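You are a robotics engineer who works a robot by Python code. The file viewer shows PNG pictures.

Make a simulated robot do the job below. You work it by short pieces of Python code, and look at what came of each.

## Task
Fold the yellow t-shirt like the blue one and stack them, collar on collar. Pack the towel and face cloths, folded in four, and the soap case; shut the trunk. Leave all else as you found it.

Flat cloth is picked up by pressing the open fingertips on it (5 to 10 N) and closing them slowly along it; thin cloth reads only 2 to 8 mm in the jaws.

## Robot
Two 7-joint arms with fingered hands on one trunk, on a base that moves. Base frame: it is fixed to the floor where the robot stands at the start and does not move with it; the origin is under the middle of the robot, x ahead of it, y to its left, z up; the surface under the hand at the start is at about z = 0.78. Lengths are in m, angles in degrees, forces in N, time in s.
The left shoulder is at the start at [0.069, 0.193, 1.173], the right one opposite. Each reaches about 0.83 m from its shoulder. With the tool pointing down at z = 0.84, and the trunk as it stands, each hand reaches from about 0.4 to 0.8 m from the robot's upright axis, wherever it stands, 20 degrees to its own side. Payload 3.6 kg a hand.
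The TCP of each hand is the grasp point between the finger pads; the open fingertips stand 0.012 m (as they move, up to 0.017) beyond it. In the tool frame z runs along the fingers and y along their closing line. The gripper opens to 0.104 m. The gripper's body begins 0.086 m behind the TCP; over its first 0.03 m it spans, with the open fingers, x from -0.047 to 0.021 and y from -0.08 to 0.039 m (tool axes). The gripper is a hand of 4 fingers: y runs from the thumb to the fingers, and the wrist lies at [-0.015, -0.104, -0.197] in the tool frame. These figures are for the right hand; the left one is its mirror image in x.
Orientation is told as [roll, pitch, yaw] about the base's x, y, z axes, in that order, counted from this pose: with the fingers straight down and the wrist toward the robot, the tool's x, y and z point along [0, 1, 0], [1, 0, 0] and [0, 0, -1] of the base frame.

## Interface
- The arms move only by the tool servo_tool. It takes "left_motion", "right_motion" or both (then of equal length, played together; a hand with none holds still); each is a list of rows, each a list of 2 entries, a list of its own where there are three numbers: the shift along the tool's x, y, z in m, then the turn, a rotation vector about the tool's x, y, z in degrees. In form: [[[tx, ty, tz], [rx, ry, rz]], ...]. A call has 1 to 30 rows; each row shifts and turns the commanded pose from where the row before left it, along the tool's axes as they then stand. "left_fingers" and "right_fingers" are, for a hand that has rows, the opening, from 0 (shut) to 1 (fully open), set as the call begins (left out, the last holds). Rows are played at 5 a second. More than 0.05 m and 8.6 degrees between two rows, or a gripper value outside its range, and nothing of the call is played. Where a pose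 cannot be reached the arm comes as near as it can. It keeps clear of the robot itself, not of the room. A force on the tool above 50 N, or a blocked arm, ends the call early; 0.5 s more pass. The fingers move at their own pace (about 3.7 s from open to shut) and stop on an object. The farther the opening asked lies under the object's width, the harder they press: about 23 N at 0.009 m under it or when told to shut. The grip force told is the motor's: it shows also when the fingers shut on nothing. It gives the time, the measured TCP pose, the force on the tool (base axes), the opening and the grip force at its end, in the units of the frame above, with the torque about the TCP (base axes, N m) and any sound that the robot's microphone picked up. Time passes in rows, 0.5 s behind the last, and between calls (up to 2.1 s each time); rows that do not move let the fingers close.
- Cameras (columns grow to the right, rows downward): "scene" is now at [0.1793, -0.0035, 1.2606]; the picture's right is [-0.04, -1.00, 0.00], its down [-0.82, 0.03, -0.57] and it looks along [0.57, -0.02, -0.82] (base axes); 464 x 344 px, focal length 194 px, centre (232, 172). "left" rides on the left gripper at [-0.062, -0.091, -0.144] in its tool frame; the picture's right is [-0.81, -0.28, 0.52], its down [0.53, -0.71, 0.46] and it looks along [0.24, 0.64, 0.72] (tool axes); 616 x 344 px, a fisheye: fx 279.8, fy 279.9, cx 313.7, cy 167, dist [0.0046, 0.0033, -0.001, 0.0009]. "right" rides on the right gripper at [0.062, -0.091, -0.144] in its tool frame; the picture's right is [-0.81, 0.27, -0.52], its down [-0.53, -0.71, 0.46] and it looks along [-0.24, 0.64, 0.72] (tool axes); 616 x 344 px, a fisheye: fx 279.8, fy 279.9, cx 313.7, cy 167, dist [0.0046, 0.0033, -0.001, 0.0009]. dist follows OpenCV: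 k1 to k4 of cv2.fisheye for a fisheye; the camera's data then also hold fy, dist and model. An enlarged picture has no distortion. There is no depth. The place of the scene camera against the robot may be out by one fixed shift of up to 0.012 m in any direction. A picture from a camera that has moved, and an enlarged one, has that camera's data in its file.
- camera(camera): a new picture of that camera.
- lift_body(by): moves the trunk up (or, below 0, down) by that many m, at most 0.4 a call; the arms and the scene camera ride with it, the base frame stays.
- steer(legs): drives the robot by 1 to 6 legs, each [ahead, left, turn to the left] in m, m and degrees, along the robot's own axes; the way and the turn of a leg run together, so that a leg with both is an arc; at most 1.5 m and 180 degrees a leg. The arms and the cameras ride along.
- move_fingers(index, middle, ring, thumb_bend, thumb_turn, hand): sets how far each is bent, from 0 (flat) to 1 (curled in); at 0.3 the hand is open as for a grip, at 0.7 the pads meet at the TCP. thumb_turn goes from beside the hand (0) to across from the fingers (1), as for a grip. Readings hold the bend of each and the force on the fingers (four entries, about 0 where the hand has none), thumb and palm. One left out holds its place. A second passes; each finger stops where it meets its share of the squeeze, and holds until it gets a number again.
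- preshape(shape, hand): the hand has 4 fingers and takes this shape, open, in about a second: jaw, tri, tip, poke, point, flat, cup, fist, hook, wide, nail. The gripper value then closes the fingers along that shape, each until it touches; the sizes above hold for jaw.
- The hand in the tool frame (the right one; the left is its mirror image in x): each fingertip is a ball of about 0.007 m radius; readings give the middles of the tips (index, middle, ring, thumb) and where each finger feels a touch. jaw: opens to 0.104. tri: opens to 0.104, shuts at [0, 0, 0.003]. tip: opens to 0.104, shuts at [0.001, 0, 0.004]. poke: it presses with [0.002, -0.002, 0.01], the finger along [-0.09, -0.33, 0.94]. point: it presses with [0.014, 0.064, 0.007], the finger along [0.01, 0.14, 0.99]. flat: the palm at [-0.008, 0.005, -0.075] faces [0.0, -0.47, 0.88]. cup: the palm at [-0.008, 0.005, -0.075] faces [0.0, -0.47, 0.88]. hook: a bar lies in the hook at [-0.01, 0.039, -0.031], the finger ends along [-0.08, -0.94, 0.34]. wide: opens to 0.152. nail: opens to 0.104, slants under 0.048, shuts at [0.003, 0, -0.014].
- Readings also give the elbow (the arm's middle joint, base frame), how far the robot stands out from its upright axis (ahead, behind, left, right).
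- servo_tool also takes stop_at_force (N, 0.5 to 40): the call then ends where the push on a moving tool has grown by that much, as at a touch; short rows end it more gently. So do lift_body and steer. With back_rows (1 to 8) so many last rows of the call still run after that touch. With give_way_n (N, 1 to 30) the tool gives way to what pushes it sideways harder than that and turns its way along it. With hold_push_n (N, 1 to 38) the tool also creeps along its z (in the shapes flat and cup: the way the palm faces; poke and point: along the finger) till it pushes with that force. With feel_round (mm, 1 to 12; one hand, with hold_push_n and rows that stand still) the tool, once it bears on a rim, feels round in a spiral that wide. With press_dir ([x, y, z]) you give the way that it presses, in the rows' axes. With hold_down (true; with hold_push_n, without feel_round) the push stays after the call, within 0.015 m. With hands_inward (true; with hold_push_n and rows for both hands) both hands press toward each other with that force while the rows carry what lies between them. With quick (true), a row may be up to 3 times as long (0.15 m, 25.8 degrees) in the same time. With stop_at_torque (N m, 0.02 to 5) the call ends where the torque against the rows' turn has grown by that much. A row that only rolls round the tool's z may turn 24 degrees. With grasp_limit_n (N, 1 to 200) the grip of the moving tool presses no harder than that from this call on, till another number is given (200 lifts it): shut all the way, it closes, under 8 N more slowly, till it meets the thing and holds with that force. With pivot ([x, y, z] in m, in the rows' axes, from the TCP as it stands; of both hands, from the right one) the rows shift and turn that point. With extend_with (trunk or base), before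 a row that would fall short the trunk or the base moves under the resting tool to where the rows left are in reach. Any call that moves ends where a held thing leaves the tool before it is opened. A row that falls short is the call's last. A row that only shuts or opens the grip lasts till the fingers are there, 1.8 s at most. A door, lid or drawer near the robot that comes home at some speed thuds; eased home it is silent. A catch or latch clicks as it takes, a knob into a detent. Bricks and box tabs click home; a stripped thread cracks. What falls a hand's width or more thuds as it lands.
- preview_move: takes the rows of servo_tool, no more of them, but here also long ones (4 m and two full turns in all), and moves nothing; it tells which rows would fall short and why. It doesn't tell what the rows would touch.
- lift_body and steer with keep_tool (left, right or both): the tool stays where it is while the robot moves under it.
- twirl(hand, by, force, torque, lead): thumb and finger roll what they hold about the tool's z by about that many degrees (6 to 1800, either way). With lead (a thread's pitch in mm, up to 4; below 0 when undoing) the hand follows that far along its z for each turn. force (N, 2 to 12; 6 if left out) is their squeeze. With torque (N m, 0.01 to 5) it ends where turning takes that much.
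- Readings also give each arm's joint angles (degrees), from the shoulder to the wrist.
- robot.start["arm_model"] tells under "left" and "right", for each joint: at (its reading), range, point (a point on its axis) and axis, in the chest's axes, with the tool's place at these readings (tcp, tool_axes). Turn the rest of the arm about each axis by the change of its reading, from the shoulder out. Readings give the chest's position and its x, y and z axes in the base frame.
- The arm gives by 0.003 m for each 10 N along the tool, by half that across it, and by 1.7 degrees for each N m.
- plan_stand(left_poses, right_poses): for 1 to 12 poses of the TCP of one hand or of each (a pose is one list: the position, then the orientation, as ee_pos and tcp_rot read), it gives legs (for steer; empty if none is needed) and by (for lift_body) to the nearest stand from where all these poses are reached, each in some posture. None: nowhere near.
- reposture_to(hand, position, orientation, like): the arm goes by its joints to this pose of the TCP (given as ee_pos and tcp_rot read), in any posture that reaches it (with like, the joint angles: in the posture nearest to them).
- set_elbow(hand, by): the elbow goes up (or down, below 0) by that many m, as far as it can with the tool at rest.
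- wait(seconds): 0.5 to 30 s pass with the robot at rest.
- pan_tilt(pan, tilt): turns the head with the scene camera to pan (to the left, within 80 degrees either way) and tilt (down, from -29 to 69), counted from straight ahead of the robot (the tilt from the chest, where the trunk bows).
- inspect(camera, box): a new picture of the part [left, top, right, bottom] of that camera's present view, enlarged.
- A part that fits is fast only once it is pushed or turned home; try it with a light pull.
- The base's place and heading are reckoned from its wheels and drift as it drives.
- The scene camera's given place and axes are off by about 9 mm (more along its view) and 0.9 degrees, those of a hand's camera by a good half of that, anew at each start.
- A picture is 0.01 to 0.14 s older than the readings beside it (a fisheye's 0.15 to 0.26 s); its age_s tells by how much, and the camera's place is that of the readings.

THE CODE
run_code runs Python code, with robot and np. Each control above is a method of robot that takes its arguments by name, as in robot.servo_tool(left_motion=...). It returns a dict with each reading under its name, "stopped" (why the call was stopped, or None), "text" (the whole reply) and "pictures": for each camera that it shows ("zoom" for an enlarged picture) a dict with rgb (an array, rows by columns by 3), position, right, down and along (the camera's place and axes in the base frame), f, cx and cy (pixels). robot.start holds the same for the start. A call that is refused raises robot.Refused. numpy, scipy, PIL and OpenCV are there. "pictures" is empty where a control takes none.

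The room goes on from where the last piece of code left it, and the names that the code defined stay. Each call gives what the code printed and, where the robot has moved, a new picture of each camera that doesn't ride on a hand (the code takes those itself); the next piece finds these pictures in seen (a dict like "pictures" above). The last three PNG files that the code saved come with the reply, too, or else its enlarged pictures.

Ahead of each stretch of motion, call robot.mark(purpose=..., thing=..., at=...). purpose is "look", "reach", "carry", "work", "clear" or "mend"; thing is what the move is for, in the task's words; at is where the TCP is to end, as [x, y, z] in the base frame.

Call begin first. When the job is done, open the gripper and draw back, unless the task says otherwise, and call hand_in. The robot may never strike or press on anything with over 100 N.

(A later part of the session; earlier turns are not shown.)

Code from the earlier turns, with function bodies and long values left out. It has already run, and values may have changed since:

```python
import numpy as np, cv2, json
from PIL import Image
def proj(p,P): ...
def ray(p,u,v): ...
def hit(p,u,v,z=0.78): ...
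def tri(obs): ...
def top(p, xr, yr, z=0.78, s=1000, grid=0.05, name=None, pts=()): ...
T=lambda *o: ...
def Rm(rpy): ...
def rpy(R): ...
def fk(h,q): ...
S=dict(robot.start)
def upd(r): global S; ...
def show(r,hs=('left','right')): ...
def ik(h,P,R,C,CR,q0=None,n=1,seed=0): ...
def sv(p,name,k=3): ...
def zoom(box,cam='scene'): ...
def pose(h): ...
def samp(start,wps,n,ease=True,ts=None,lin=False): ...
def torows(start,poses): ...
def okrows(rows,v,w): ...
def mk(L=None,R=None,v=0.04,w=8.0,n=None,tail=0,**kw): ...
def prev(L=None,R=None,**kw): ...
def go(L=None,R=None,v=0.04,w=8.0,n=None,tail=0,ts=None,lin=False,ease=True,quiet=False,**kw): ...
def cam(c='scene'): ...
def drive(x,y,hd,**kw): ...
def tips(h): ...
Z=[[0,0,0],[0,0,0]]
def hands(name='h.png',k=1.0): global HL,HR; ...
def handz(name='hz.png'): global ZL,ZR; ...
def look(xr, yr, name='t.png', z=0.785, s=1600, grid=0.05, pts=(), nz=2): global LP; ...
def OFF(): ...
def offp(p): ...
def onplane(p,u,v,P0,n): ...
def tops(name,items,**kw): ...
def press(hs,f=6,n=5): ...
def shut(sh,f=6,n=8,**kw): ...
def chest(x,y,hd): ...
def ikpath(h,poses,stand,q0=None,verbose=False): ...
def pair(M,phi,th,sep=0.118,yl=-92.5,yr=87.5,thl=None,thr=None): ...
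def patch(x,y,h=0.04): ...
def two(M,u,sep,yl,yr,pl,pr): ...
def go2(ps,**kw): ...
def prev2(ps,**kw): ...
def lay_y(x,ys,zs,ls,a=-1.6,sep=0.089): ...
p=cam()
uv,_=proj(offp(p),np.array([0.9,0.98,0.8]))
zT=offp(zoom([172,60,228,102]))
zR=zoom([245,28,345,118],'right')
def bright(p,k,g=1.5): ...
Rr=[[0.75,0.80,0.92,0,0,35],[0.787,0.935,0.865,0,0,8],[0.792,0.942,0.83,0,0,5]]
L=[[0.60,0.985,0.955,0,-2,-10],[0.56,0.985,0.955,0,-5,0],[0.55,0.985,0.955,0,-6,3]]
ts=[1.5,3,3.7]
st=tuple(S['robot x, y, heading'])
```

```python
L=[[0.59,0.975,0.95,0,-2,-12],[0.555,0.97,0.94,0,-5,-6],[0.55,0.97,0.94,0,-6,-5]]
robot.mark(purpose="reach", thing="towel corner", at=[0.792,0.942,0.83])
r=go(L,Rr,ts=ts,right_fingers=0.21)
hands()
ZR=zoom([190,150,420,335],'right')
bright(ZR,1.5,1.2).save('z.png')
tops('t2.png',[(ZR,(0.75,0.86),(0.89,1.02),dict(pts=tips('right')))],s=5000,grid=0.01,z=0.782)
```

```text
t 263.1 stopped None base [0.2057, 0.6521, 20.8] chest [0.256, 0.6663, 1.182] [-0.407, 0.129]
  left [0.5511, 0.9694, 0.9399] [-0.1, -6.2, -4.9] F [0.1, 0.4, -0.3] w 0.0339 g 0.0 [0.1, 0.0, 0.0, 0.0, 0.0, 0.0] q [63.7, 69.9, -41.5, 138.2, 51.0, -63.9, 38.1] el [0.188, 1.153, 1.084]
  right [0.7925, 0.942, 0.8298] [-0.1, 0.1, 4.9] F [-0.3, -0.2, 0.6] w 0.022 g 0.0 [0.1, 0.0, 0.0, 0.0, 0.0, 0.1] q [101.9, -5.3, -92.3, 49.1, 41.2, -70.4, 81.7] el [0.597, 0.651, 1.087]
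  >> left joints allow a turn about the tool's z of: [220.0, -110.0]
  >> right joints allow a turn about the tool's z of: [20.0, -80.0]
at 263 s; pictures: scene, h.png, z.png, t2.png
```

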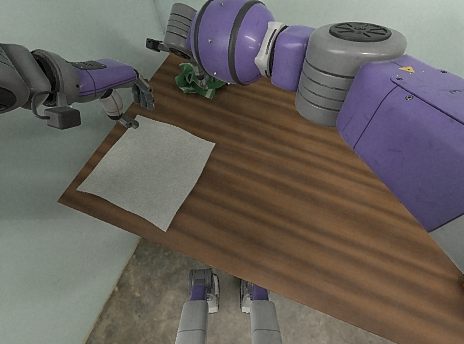

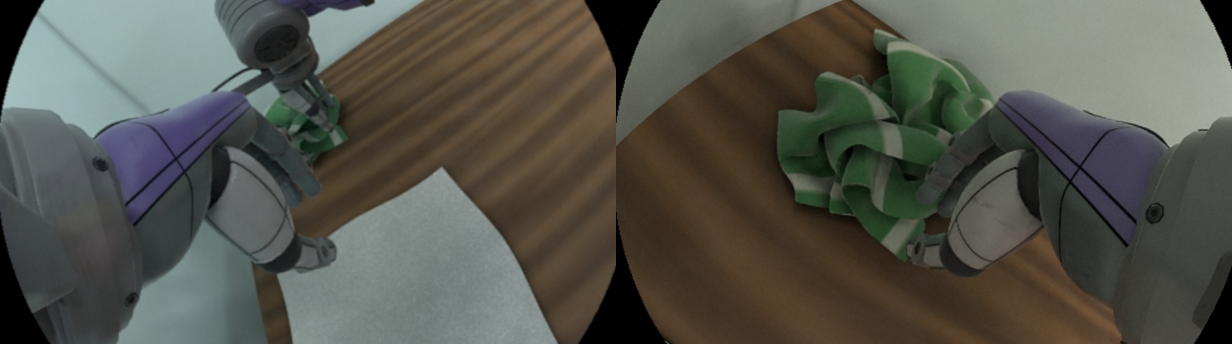

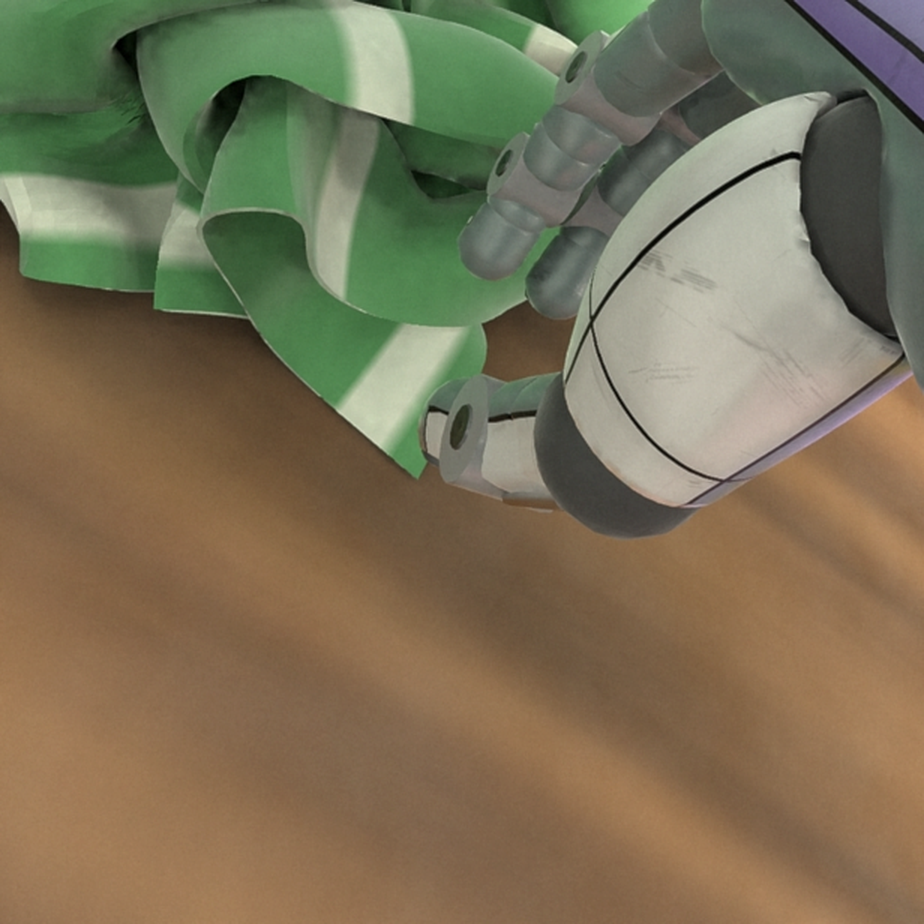

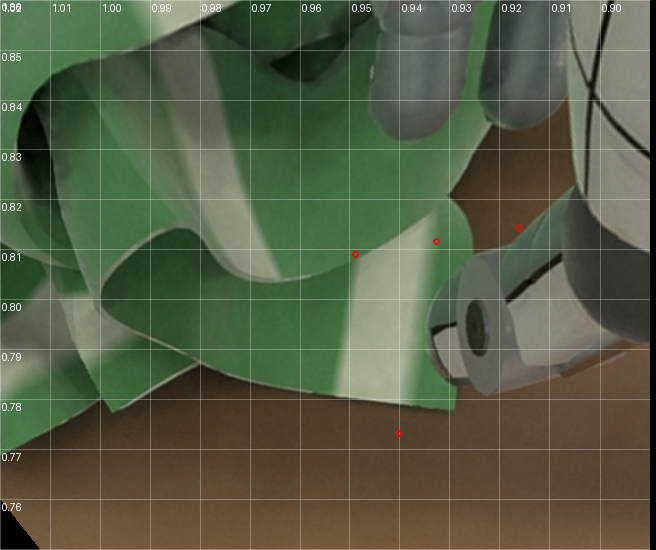

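```python
robot.mark(purpose="reach", thing="towel corner", at=[0.799,0.944,0.792])
r=go(None,[[0.778,0.941,0.815,0,0,3],[0.777,0.941,0.80,0,0,2],[0.785,0.942,0.7975,0,0,2],[0.799,0.944,0.797,0,0,2]],n=9,ts=[1.5,2.5,3.3,4.5])
r=press(['right'],f=6,n=4)
ZR0=zoom([190,150,420,335],'right')
r=shut(dict(right=0.0),f=6,n=7)
ZR=zoom([190,150,420,335],'right')
Image.fromarray(np.hstack([np.array(bright(ZR0,1,1.2)),np.array(bright(ZR,1,1.2))])).save('hz.png')
```

```text
t 265.1 stopped None base [0.2057, 0.6521, 20.8] chest [0.2559, 0.6664, 1.182] [-0.407, 0.129]
  right [0.798, 0.9443, 0.7969] [0.0, 0.2, 2.2] F [-0.2, -0.1, -0.3] w 0.022 g 0.1 [0.0, 0.0, 0.1, 0.0, 0.0, 0.0] q [98.3, -10.6, -92.0, 37.2, 39.1, -65.8, 81.1] el [0.575, 0.673, 1.071]
  >> right joints allow a turn about the tool's z of: [10.0, -60.0]
t 266.4 stopped None base [0.2057, 0.6521, 20.8] chest [0.2555, 0.666, 1.1821] [-0.407, 0.129]
  right [0.7996, 0.9442, 0.7929] [0.1, -0.3, 2.2] F [-0.4, -0.6, 6.9] w 0.0224 g 0.1 [0.0, 0.0, 0.1, 0.0, 0.1, 0.0] q [97.7, -11.2, -92.1, 35.8, 38.5, -64.8, 81.2] el [0.573, 0.675, 1.069]
  >> right joints allow a turn about the tool's z of: [10.0, -60.0]
t 269.4 stopped None base [0.2057, 0.6521, 20.8] chest [0.2555, 0.6661, 1.182] [-0.407, 0.129]
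  right [0.7994, 0.9441, 0.7932] [0.0, -0.1, 2.2] F [-0.4, -0.5, 5.3] w 0.0 g 22.8 [0.0, 0.0, 0.0, 0.1, 0.0, 0.0] q [97.8, -11.1, -91.9, 35.8, 38.6, -64.9, 80.9] el [0.573, 0.675, 1.069]
  >> right joints allow a turn about the tool's z of: [10.0, -60.0]
[[[0.0078, 0.0026, 0.0042], [-0.0092, -0.0002, 0.0024], [-0.0282, 0.0005, 0.0003], [-0.0003, -0.0023, 0.0026]]]
at 270 s; pictures: scene, hz.png
```

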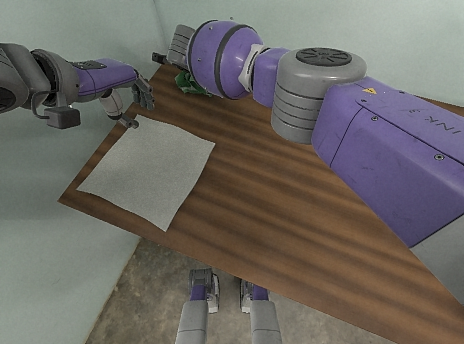

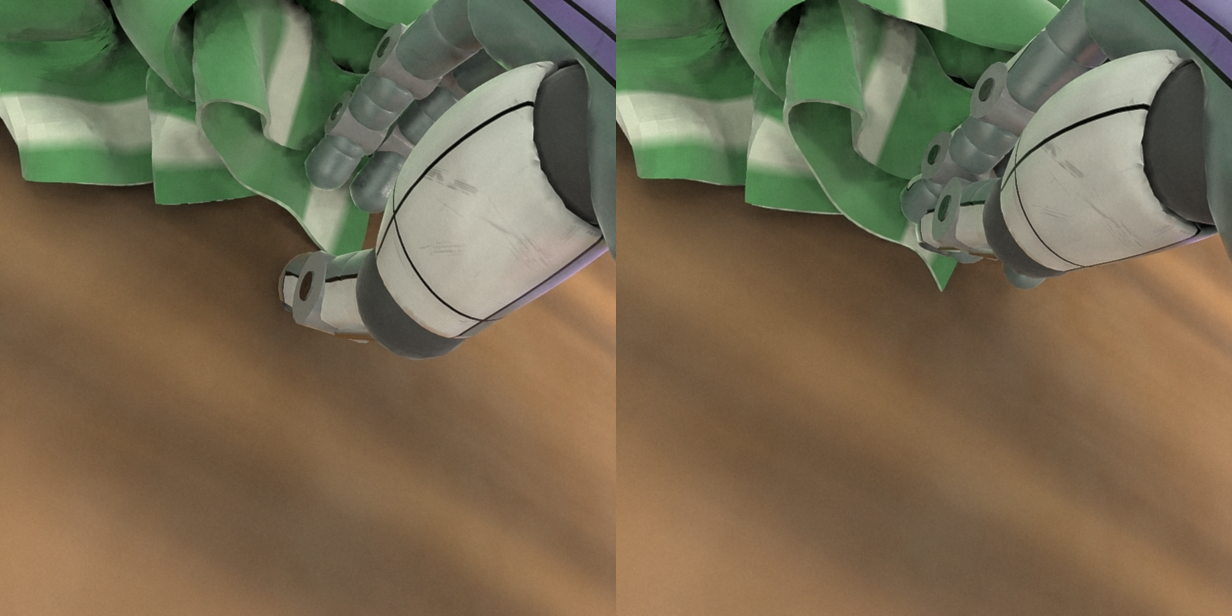

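```python
robot.mark(purpose="work", thing="towel, lift by a corner", at=[0.792,0.94,0.835])
r=go(None,[[0.792,0.94,0.835,0,0,2]],v=0.012)
print(r['right_fingertips'])
ZR=zoom([170,120,420,335],'right')
p=cam('left'); uv,_=proj(p,pose('right')[:3]); ZL=zoom([uv[0]-45,uv[1]-45,uv[0]+45,uv[1]+45],'left')
Image.fromarray(np.hstack([np.array(bright(ZL,1,1.2)),np.array(bright(ZR,1,1.2))])).save('hz.png')
```

```text
t 271.2 stopped None base [0.2057, 0.6521, 20.8] chest [0.2559, 0.6663, 1.182] [-0.406, 0.13]
  right [0.7914, 0.9396, 0.8319] [0.0, 0.0, 2.2] F [0.2, 0.3, 0.0] w 0.0 g 2.8 [0.0, 0.1, 0.1, 0.0, 0.0, 0.0] q [101.0, -5.6, -90.0, 49.3, 38.9, -73.1, 83.4] el [0.595, 0.652, 1.084]
  >> right joints allow a turn about the tool's z of: [20.0, -90.0]
[[0.0067, 0.0038, 0.0039], [-0.012, 0.004, 0.0037], [-0.028, 0.0037, 0.0001], [-0.0011, -0.0045, 0.0019]]
at 271 s; pictures: scene, hz.png
```

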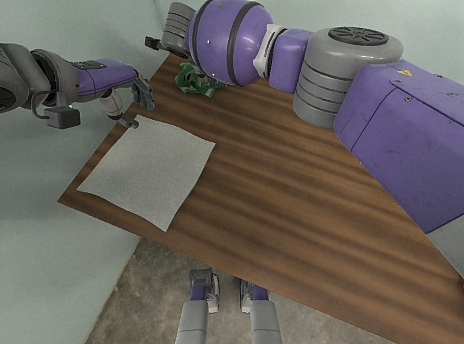

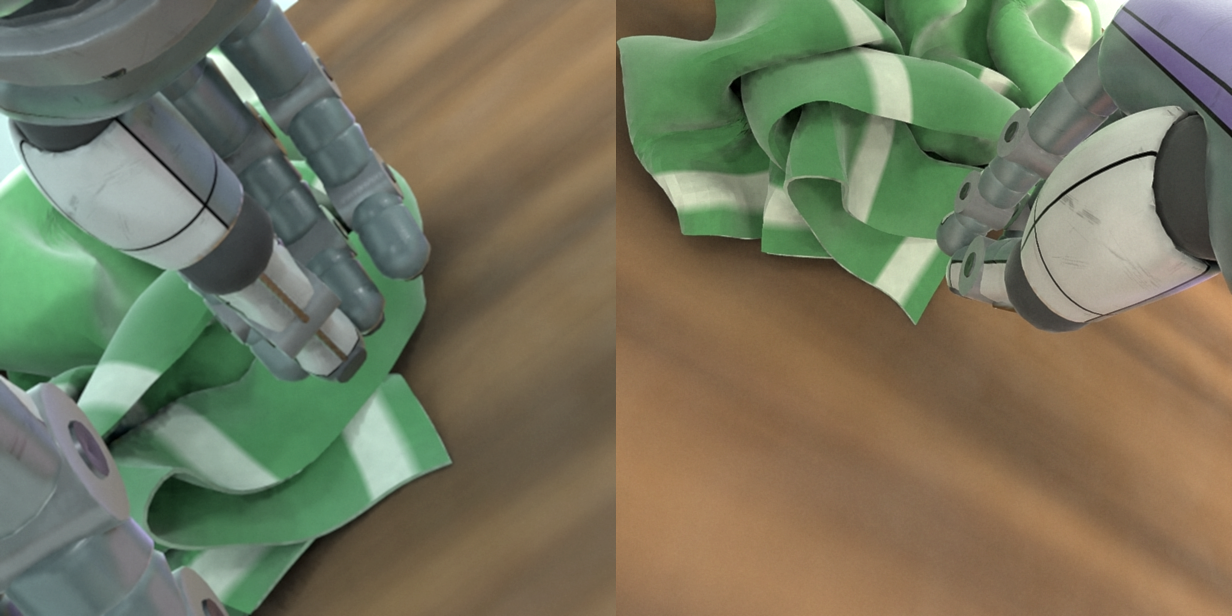

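```python
tops('t2.png',[(ZR,(0.74,0.86),(0.89,1.02),dict(pts=tips('right'))),(ZL,(0.74,0.86),(0.89,1.02))],s=5000,grid=0.01,z=0.782)
print('corner',tri([(ZL,451,462),(ZR,917-616,325)]))
print('stripe out',tri([(ZL,371,503),(ZR,876-616,285)]))
print('U-turn',tri([(ZL,150,510),(ZR,788-616,185)]))
print('loop stripe',tri([(ZL,277,481),(ZR,865-616,222)]))
```

```text
corner (array([0.7836, 0.9325, 0.7786]), [np.float64(0.00026993293375966986), np.float64(0.0002699329337596775)])
stripe out (array([0.7883, 0.9543, 0.7796]), [np.float64(0.00047151485784947253), np.float64(0.00047151485784947166)])
U-turn (array([0.7835, 0.9982, 0.8213]), [np.float64(0.003223580861578039), np.float64(0.003223580861578345)])
loop stripe (array([0.802 , 0.9709, 0.7919]), [np.float64(0.0003015954005927217), np.float64(0.00030159540059248837)])
at 271 s; pictures: t2.png
```

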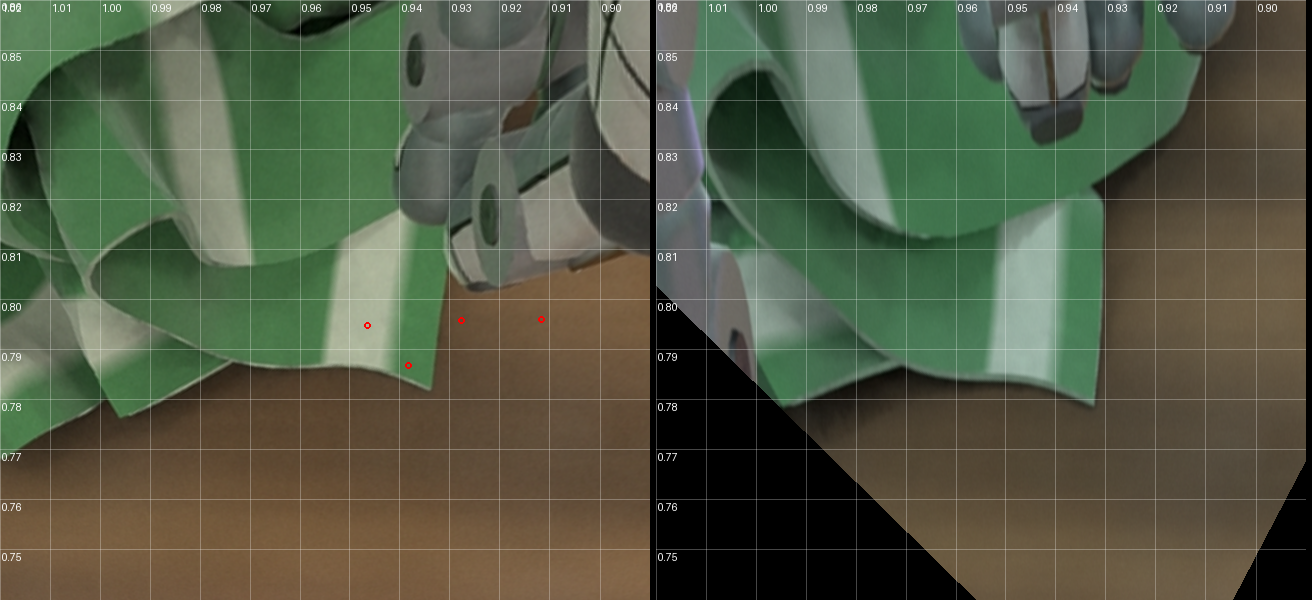

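```python
robot.mark(purpose="mend", thing="towel corner", at=[0.75,0.935,0.793])
r=go(None,[[0.794,0.947,0.797,0,0,2]],v=0.015,quiet=True)
r=upd(robot.servo_tool(right_motion=[Z]*2+[[[-0.002,-0.0065,0],[0,0,0]]]*7,hold_push_n=4)); show(r,['right'])
r=go(None,[[0.755,0.933,0.822,0,0,2]],n=5,right_fingers=0.32)
ZR=zoom([170,120,420,335],'right')
p=cam('left'); uv,_=proj(p,np.array([0.77,0.95,0.79])); ZL=zoom([uv[0]-45,uv[1]-45,uv[0]+45,uv[1]+45],'left')
Image.fromarray(np.hstack([np.array(bright(ZL,1,1.2)),np.array(bright(ZR,1,1.2))])).save('hz.png')
tops('t2.png',[(ZR,(0.71,0.85),(0.89,1.02),dict(pts=tips('right'))),(ZL,(0.71,0.85),(0.89,1.02))],s=5000,grid=0.01,z=0.781)
```

```text
t 274.6 stopped None base [0.2057, 0.6521, 20.8] chest [0.2557, 0.6662, 1.182] [-0.406, 0.13]
  right [0.7488, 0.9313, 0.7932] [0.0, -0.2, 1.8] F [0.9, 0.8, 4.3] w 0.0 g 23.1 [0.0, 0.0, 0.1, 0.0, 0.1, 0.1] q [95.7, -2.8, -91.4, 59.5, 32.9, -77.1, 91.6] el [0.593, 0.636, 1.055]
  >> right joints allow a turn about the tool's z of: [30.0, -70.0]
t 276.1 stopped None base [0.2057, 0.6521, 20.8] chest [0.2559, 0.6663, 1.182] [-0.406, 0.13]
  right [0.755, 0.9329, 0.82] [0.0, 0.1, 1.8] F [-0.2, 0.1, 0.0] w 0.035 g 0.0 [0.0, 0.1, 0.0, 0.1, 0.0, 0.0] q [97.9, -2.3, -89.2, 60.9, 34.4, -79.4, 89.6] el [0.599, 0.635, 1.067]
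  >> right joints allow a turn about the tool's z of: [30.0, -100.0]
at 276 s; pictures: scene, hz.png, t2.png
```

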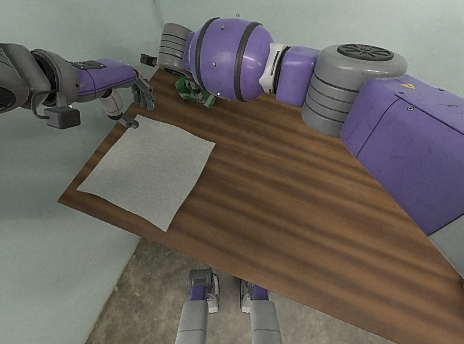

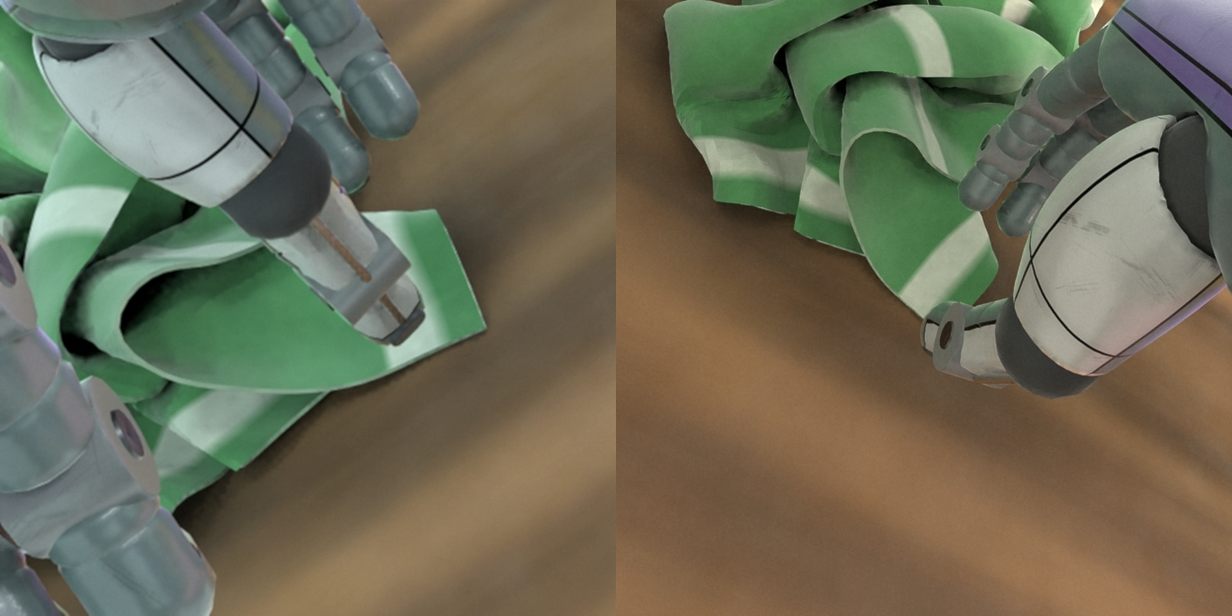

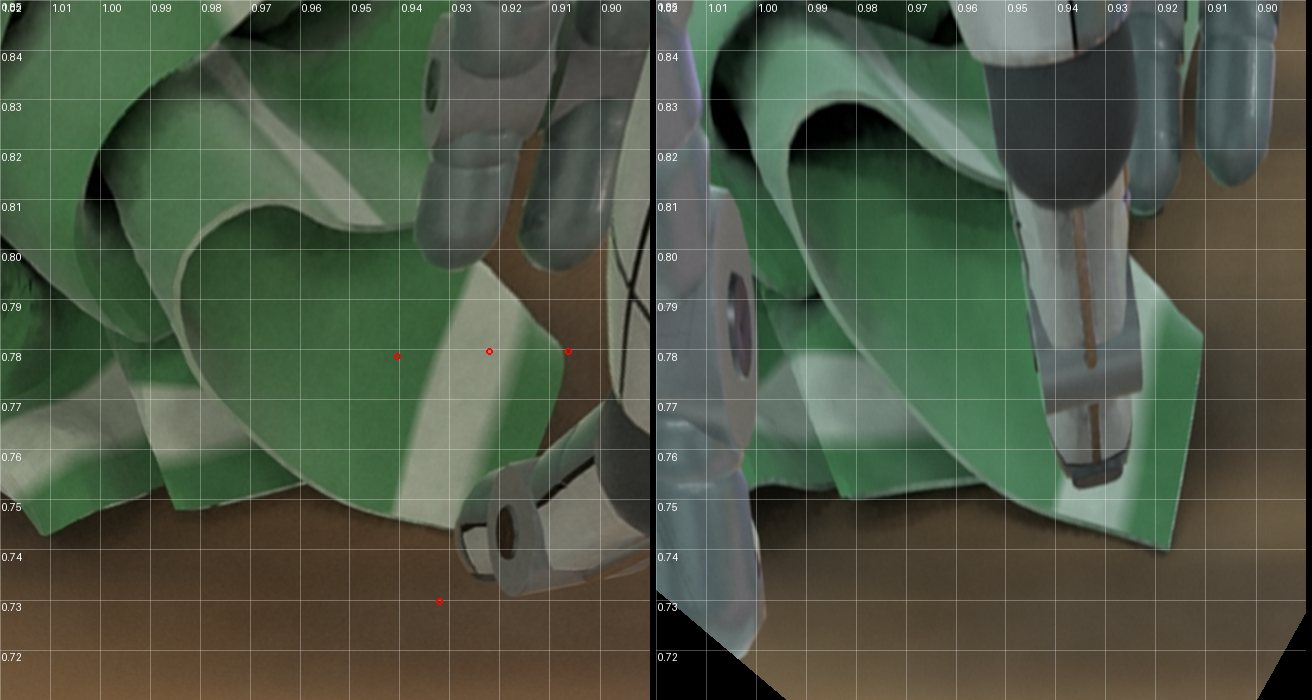

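```python
robot.mark(purpose="reach", thing="towel corner", at=[0.772,0.936,0.793])
r=go(None,[[0.771,0.936,0.812,0,0,0],[0.772,0.936,0.799,0,0,0]],n=5,quiet=True)
r=press(['right'],f=6,n=4)
ZR0=zoom([190,150,420,335],'right')
r=shut(dict(right=0.0),f=6,n=8)
robot.mark(purpose="work", thing="towel, lift by a corner", at=[0.765,0.93,0.85])
r=go(None,[[0.765,0.93,0.85,0,0,2]],v=0.015)
print(r['right_fingertips'])
ZR=zoom([170,120,420,335],'right')
p=cam('left'); uv,_=proj(p,pose('right')[:3]-[0,0,0.02]); ZL=zoom([uv[0]-55,uv[1]-55,uv[0]+55,uv[1]+55],'left')
Image.fromarray(np.hstack([np.array(bright(ZL,1,1.2)),np.array(bright(ZR,1,1.2))])).save('hz.png')
```

```text
t 278.6 stopped None base [0.2057, 0.6521, 20.8] chest [0.2556, 0.6661, 1.1821] [-0.406, 0.13]
  right [0.7718, 0.9366, 0.7927] [0.2, -0.2, 0.1] F [0.0, 0.3, 4.7] w 0.035 g 0.2 [0.0, 0.0, 0.0, 0.0, 0.0, 0.0] q [95.5, -6.3, -89.2, 49.6, 32.8, -73.6, 87.9] el [0.584, 0.652, 1.057]
  >> right joints allow a turn about the tool's z of: [20.0, -90.0]
t 282.1 stopped None base [0.2057, 0.6521, 20.8] chest [0.2553, 0.666, 1.1821] [-0.406, 0.13]
  right [0.772, 0.9367, 0.7931] [0.1, -0.1, 0.0] F [-1.5, 0.1, 7.7] w 0.0021 g 22.5 [0.0, 0.0, 0.0, 0.1, 0.0, 0.1] q [95.6, -6.5, -89.1, 49.3, 32.8, -73.6, 87.8] el [0.584, 0.653, 1.057]
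  >> right joints allow a turn about the tool's z of: [20.0, -90.0]
[[[0.0061, 0.0119, 0.0029], [-0.0121, 0.0019, 0.0034], [-0.0267, 0.0018, -0.0003], [0.0009, -0.0036, 0.0015]]]
t 283.5 stopped None base [0.2057, 0.6521, 20.8] chest [0.2559, 0.6662, 1.182] [-0.406, 0.13]
  right [0.7647, 0.9288, 0.8474] [0.1, 0.1, 2.0] F [-0.4, 0.0, 0.2] w 0.0014 g 23.2 [0.1, 0.1, 0.0, 0.0, 0.0, 0.0] q [99.4, -0.6, -85.8, 63.2, 34.6, -81.9, 86.7] el [0.606, 0.627, 1.076]
  >> right joints allow a turn about the tool's z of: [30.0, -100.0]
[[0.0069, 0.0111, 0.0031], [-0.0121, 0.0019, 0.0034], [-0.0267, 0.0018, -0.0003], [0.0017, -0.0021, 0.0012]]
at 284 s; pictures: scene, hz.png
```

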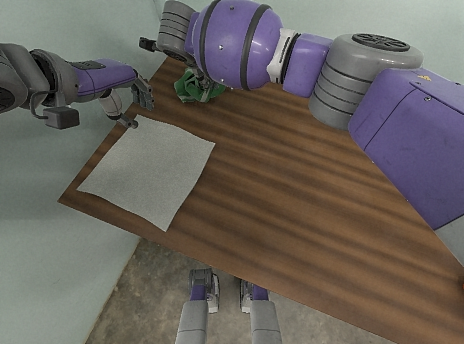

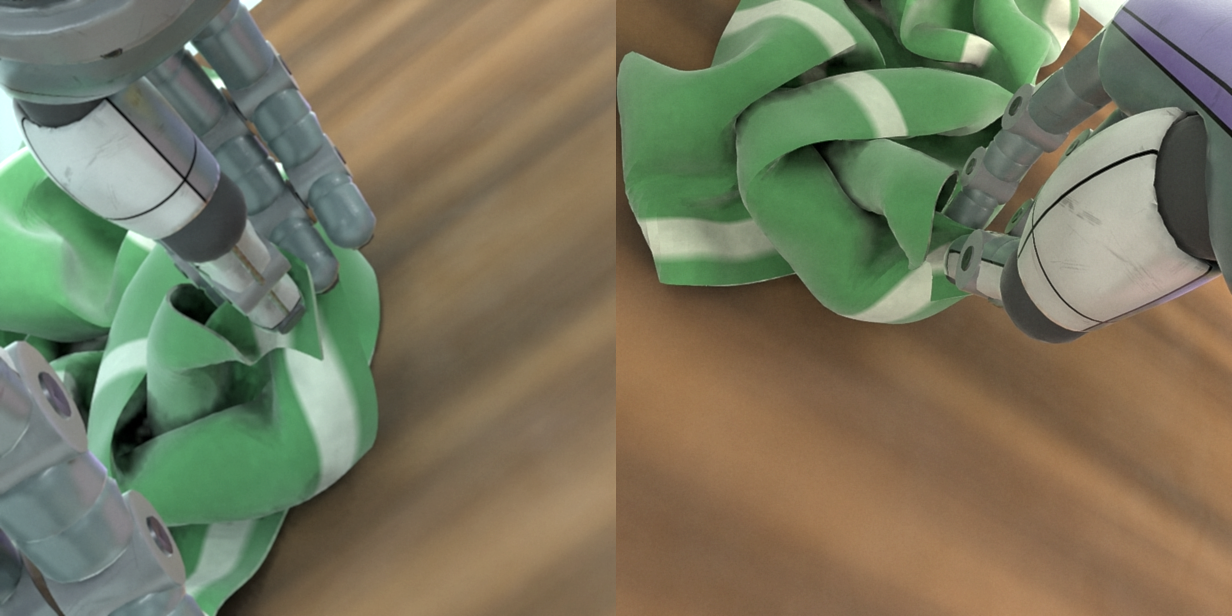

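```python
Rr=[[0.77,0.915,1.0,0,-12,5],[0.76,0.86,1.2,0,-35,12],[0.735,0.77,1.42,0,-60,18]]
prev(None,Rr,v=0.035)
robot.mark(purpose="work", thing="towel, let it hang", at=Rr[-1][:3])
r=go(None,Rr,v=0.035)
robot.mark(purpose="look", thing="towel", at=Rr[-1][:3])
r=upd(robot.pan_tilt(pan=0,tilt=25))
pH=offp(cam()); sv(pH,'s.png')
hands()
```

```text
22 rows: right hand would fall short: row 19, 20, 21, 22 (row 19: the arm would meet the robot's body; short by 0.021 m and 2.0 degrees; the last pose is in reach with the trunk moved by -0.05 m; with extend_with the robot looks for a place from which the rows are in reach)
right fingertips at the last pose, as now bent (base frame): [[0.742, 0.781, 1.428], [0.743, 0.762, 1.42], [0.745, 0.747, 1.421], [0.735, 0.774, 1.417]]
t 287.7 stopped None base [0.2057, 0.6522, 20.8] chest [0.2562, 0.6664, 1.1816] [-0.406, 0.13]
  right [0.7459, 0.8033, 1.3521] [-0.2, -52.2, 16.4] F [-0.3, -0.3, -0.2] w 0.001 g 23.0 [0.0, 0.1, 0.0, 0.1, 0.0, 0.0] q [141.3, 28.3, -72.2, 113.8, 30.4, -97.9, 73.6] el [0.628, 0.469, 1.295]
  >> right hand out of reach, approached as far as the arm can: row 19 (row 19: the arm would meet the robot's body; short by 0.021 m and 2.0 degrees)
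  >> right joints allow a turn about the tool's z of: [0.0, -230.0]
at 290 s; pictures: scene, s.png, h.png
```

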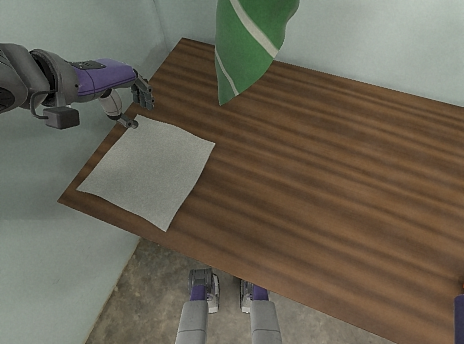

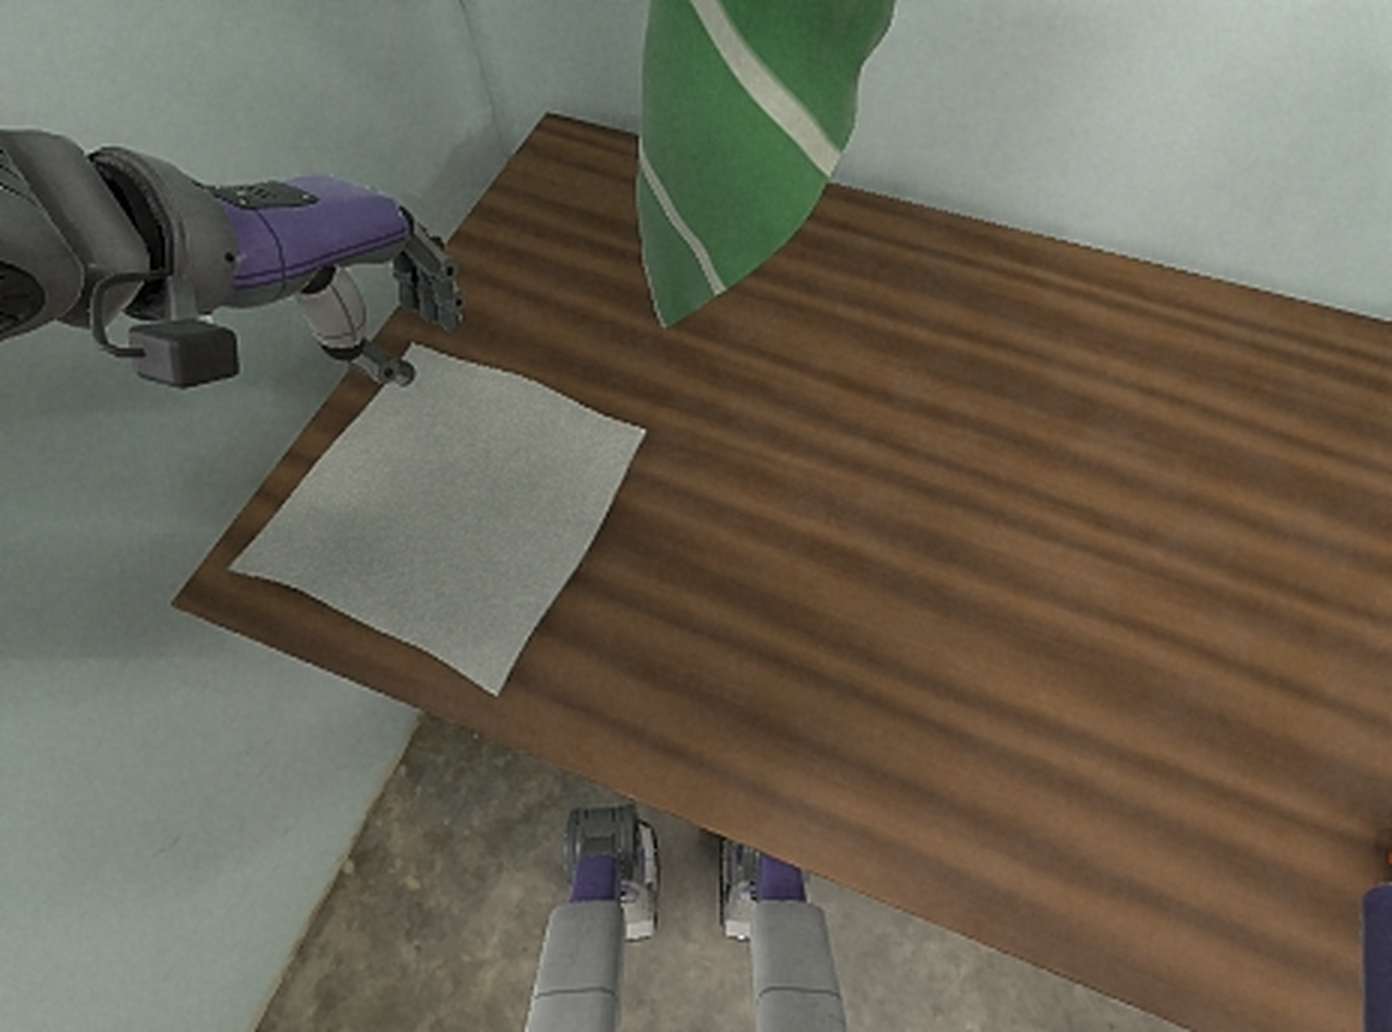

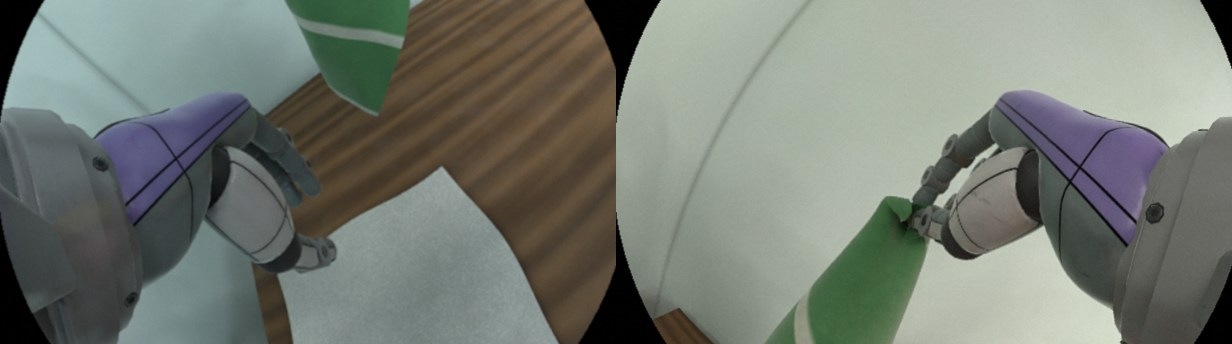

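```python
print(r['text'])
print(tri([(pH,665/3,327/3),(HL,378,116)]))
```

```text
time_s: 288.8
left_ee_pos: [0.5506, 0.9701, 0.94]
left_tcp_rot: [0.0, -6.2, -4.9]
left_wrist_force: [0.3, 0.2, 0.0]
left_ft_torque: [-0.03, 0.03, -0.02]
left_gripper_width: 0.0339
left_finger_force: 0.0
left_shape: jaw
left_bend: [0.57, 0.57, 0.57, 0.56, 1.0]
left_finger forces: [0.2, 0.0, 0.0, 0.1, 0.0, 0.1]
left_fingertips: [[-0.0054, 0.0238, 0.0043], [0.0109, 0.0239, 0.0039], [0.0268, 0.024, 0.0], [0.0, -0.0261, 0.0028]]
left_joint angles: [63.7, 70.2, -41.3, 138.3, 51.2, -63.8, 38.0]
left_elbow: [0.188, 1.153, 1.085]
right_ee_pos: [0.7457, 0.8034, 1.3518]
right_tcp_rot: [-0.2, -52.2, 16.4]
right_wrist_force: [-0.4, -0.2, -0.3]
right_ft_torque: [0.06, -0.01, -0.03]
right_gripper_width: 0.001
right_finger_force: 23.1
right_shape: jaw
right_bend: [0.67, 0.72, 0.71, 0.71, 1.0]
right_finger forces: [0.1, 0.0, 0.1, 0.0, 0.0, 0.0]
right_fingertips: [[0.0073, 0.0115, 0.0031], [-0.0119, 0.0007, 0.0022], [-0.0267, 0.0018, -0.0003], [0.0021, -0.002, 0.0001]]
right_joint angles: [141.3, 28.3, -72.2, 113.8, 30.4, -97.9, 73.7]
right_elbow: [0.628, 0.469, 1.295]
trunk travel left (down, up): [-0.406, 0.13]
robot x, y, heading: [0.2057, 0.6521, 20.8]
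stands out: [0.58, 0.26, 0.55, 0.38]
chest position: [0.256, 0.6663, 1.1817]
chest axes: [[0.8274, 0.3127, -0.4665], [-0.3536, 0.9354, 0.0], [0.4363, 0.1649, 0.8845]]
head pan, tilt: [-0.1, 66.0]
cut short: leg 1
(array([0.7283, 0.8721, 0.8166]), [np.float64(0.005114201865050941), np.float64(0.005114201865050959)])
at 290 s; pictures: none, as the robot has not moved
```

```python
def rel(a,l,z,rp=(0,0,0),st=None):
    x,y,h=st or S['robot x, y, heading']; c,s=np.cos(np.radians(h)),np.sin(np.radians(h))
    return [x+c*a-s*l,y+s*a+c*l,z,rp[0],rp[1],rp[2]+h]
def gop(L=None,R=None,**kw):
    # preview first; move only if every row is in reach
    pk={k:v for k,v in kw.items() if k in('v','w','n','ts','lin','ease')}
    r=prev(L,R,**pk)
    if 'every row is in reach' not in r['text']: raise RuntimeError('not in reach')
    return go(L,R,**kw)
Rr=[rel(0.63,-0.09,1.352,(0,-52,-2))]
robot.mark(purpose="carry", thing="towel", at=[0.72,0.39,1.352])
r=gop(None,Rr,v=0.025)
r=drive(0.10,0.50,-2)
robot.mark(purpose="look", thing="towel", at=S['right_ee_pos'])
r=upd(robot.pan_tilt(pan=-5,tilt=28)); print(r['head pan, tilt'])
pH=offp(cam()); sv(pH,'s.png')
hands()
```

```text
4 rows: every row is in reach
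right fingertips at the last pose, as now bent (base frame): [[0.833, 0.803, 1.36], [0.833, 0.781, 1.351], [0.836, 0.767, 1.354], [0.824, 0.793, 1.351]]
t 291.7 stopped None base [0.2057, 0.6521, 20.8] chest [0.2558, 0.6661, 1.1826] [-0.406, 0.13]
  right [0.8261, 0.7914, 1.3523] [0.3, -52.3, 18.8] F [-0.4, -0.4, -0.1] w 0.001 g 22.8 [0.0, 0.0, 0.0, 0.1, 0.0, 0.0] q [136.9, 33.9, -72.8, 104.2, 28.7, -80.1, 67.7] el [0.634, 0.442, 1.271]
  >> right joints allow a turn about the tool's z of: [130.0, -150.0]
t 293.9 stopped None base [0.1045, 0.5009, -3.0] chest [0.1538, 0.4947, 1.1827] [-0.406, 0.13]
  left [0.546, 0.6544, 0.9402] [0.0, -6.2, -28.6] F [0.2, 0.3, -0.1] w 0.0339 g 0.2 [0.0, 0.1, 0.0, 0.0, 0.0, 0.1] q [63.5, 70.1, -41.4, 138.2, 51.1, -63.7, 38.0] el [0.287, 0.968, 1.085]
  right [0.7269, 0.3803, 1.3524] [0.2, -52.2, -4.8] F [-0.3, -0.1, -0.1] w 0.001 g 22.8 [0.0, 0.1, 0.0, 0.1, 0.0, 0.0] q [136.9, 33.8, -72.8, 103.9, 28.7, -80.0, 67.6] el [0.41, 0.138, 1.272]
[-5.0, 28.1]
at 297 s; pictures: scene, s.png, h.png
```

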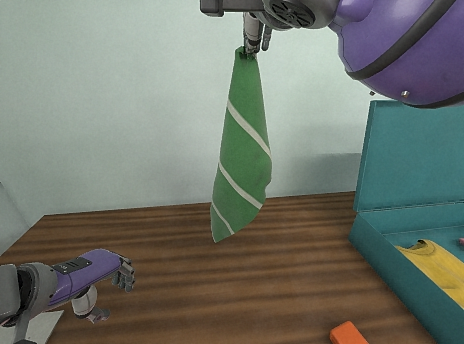

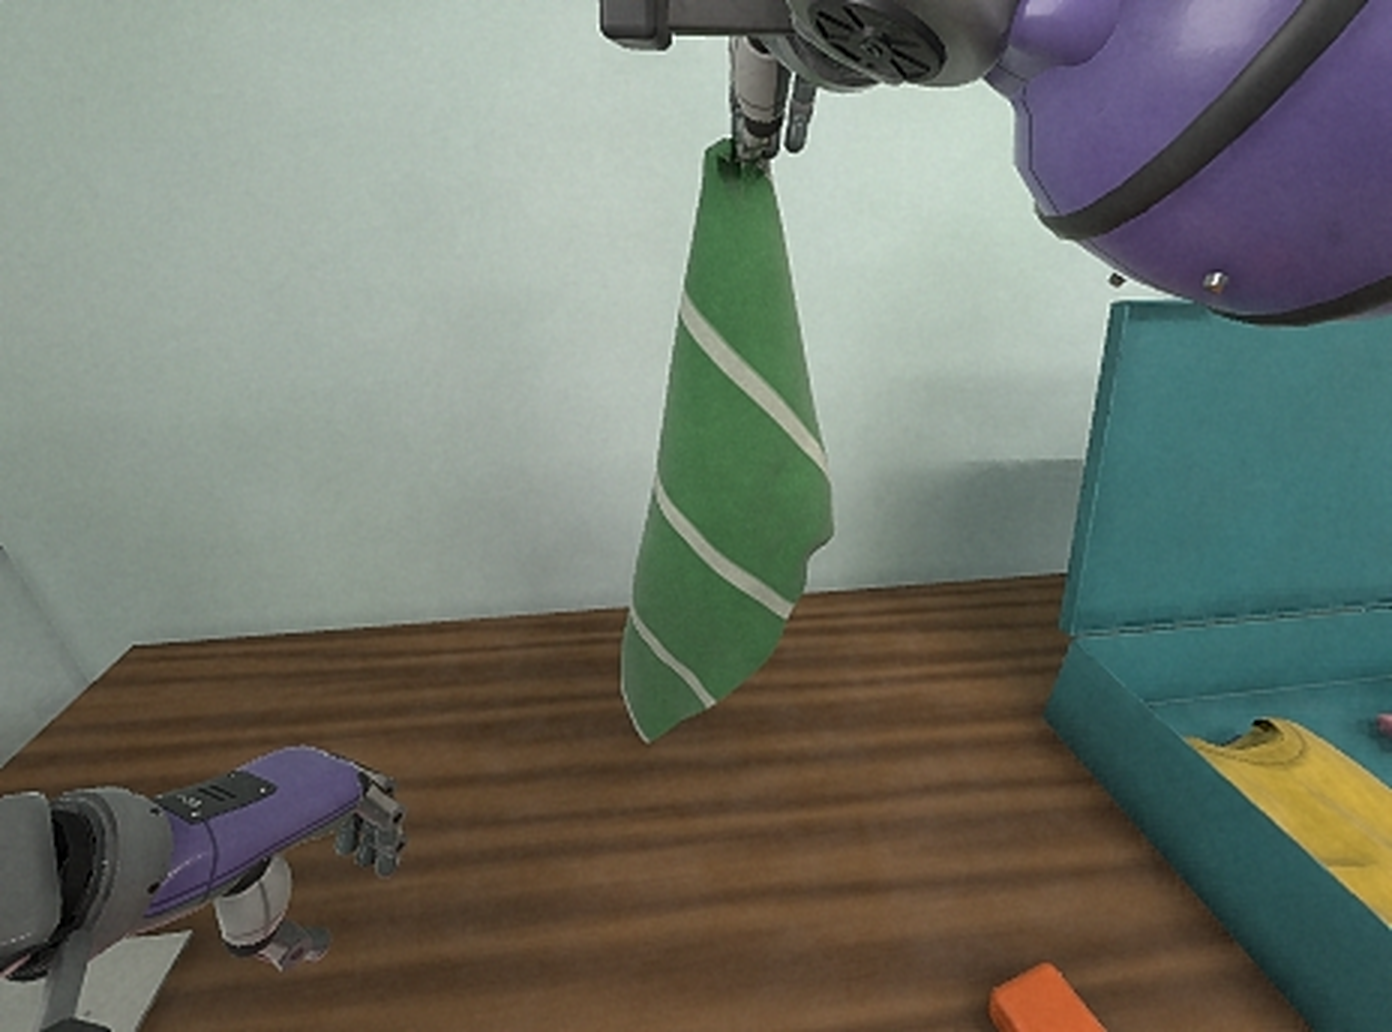

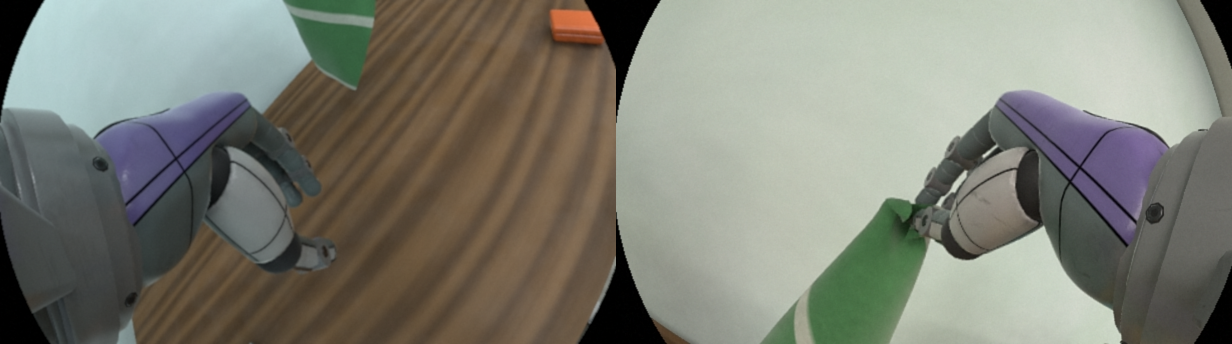

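```python
Rr=[[0.70,0.41,1.35,0,-50,45],[0.66,0.45,1.345,0,-45,105]]
L=[[0.57,0.68,0.955,0,-18,-42],[0.60,0.69,0.97,0,-30,-60]]
robot.mark(purpose="work", thing="towel, bring its free corners round", at=Rr[-1][:3])
r=gop(L,Rr,v=0.03,w=6,left_fingers=0.5)
r=upd(robot.wait(seconds=1))
pH=offp(cam()); sv(pH,'s.png')
hands(k=1.2)
```

```text
24 rows: every row is in reach
left fingertips at the last pose, as now bent (base frame): [[0.607, 0.667, 0.978], [0.621, 0.676, 0.978], [0.634, 0.686, 0.982], [0.59, 0.708, 0.955]]
right fingertips at the last pose, as now bent (base frame): [[0.652, 0.461, 1.351], [0.67, 0.455, 1.343], [0.686, 0.459, 1.347], [0.659, 0.449, 1.344]]
t 302.3 stopped None base [0.1043, 0.5007, -3.0] chest [0.1539, 0.4951, 1.1825] [-0.406, 0.13]
  left [0.6004, 0.6898, 0.97] [0.1, -30.1, -60.2] F [0.4, -0.1, -0.4] w 0.0508 g 0.0 [0.0, 0.0, 0.1, 0.0, 0.1, 0.0] q [52.8, 76.6, -32.3, 110.8, 127.7, -35.7, -58.1] el [0.257, 0.983, 1.104]
  right [0.6611, 0.4475, 1.3447] [-0.1, -45.6, 100.2] F [-0.7, 0.0, 0.4] w 0.0007 g 23.2 [0.0, 0.1, 0.0, 0.0, 0.1, 0.1] q [137.1, 7.3, -48.9, 11.4, 138.5, -103.6, -64.2] el [0.448, 0.269, 1.295]
  >> left joints allow a turn about the tool's z of: [160.0, -10.0]
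  >> right joints allow a turn about the tool's z of: [0.0, 0.0]
at 305 s; pictures: scene, s.png, h.png
```

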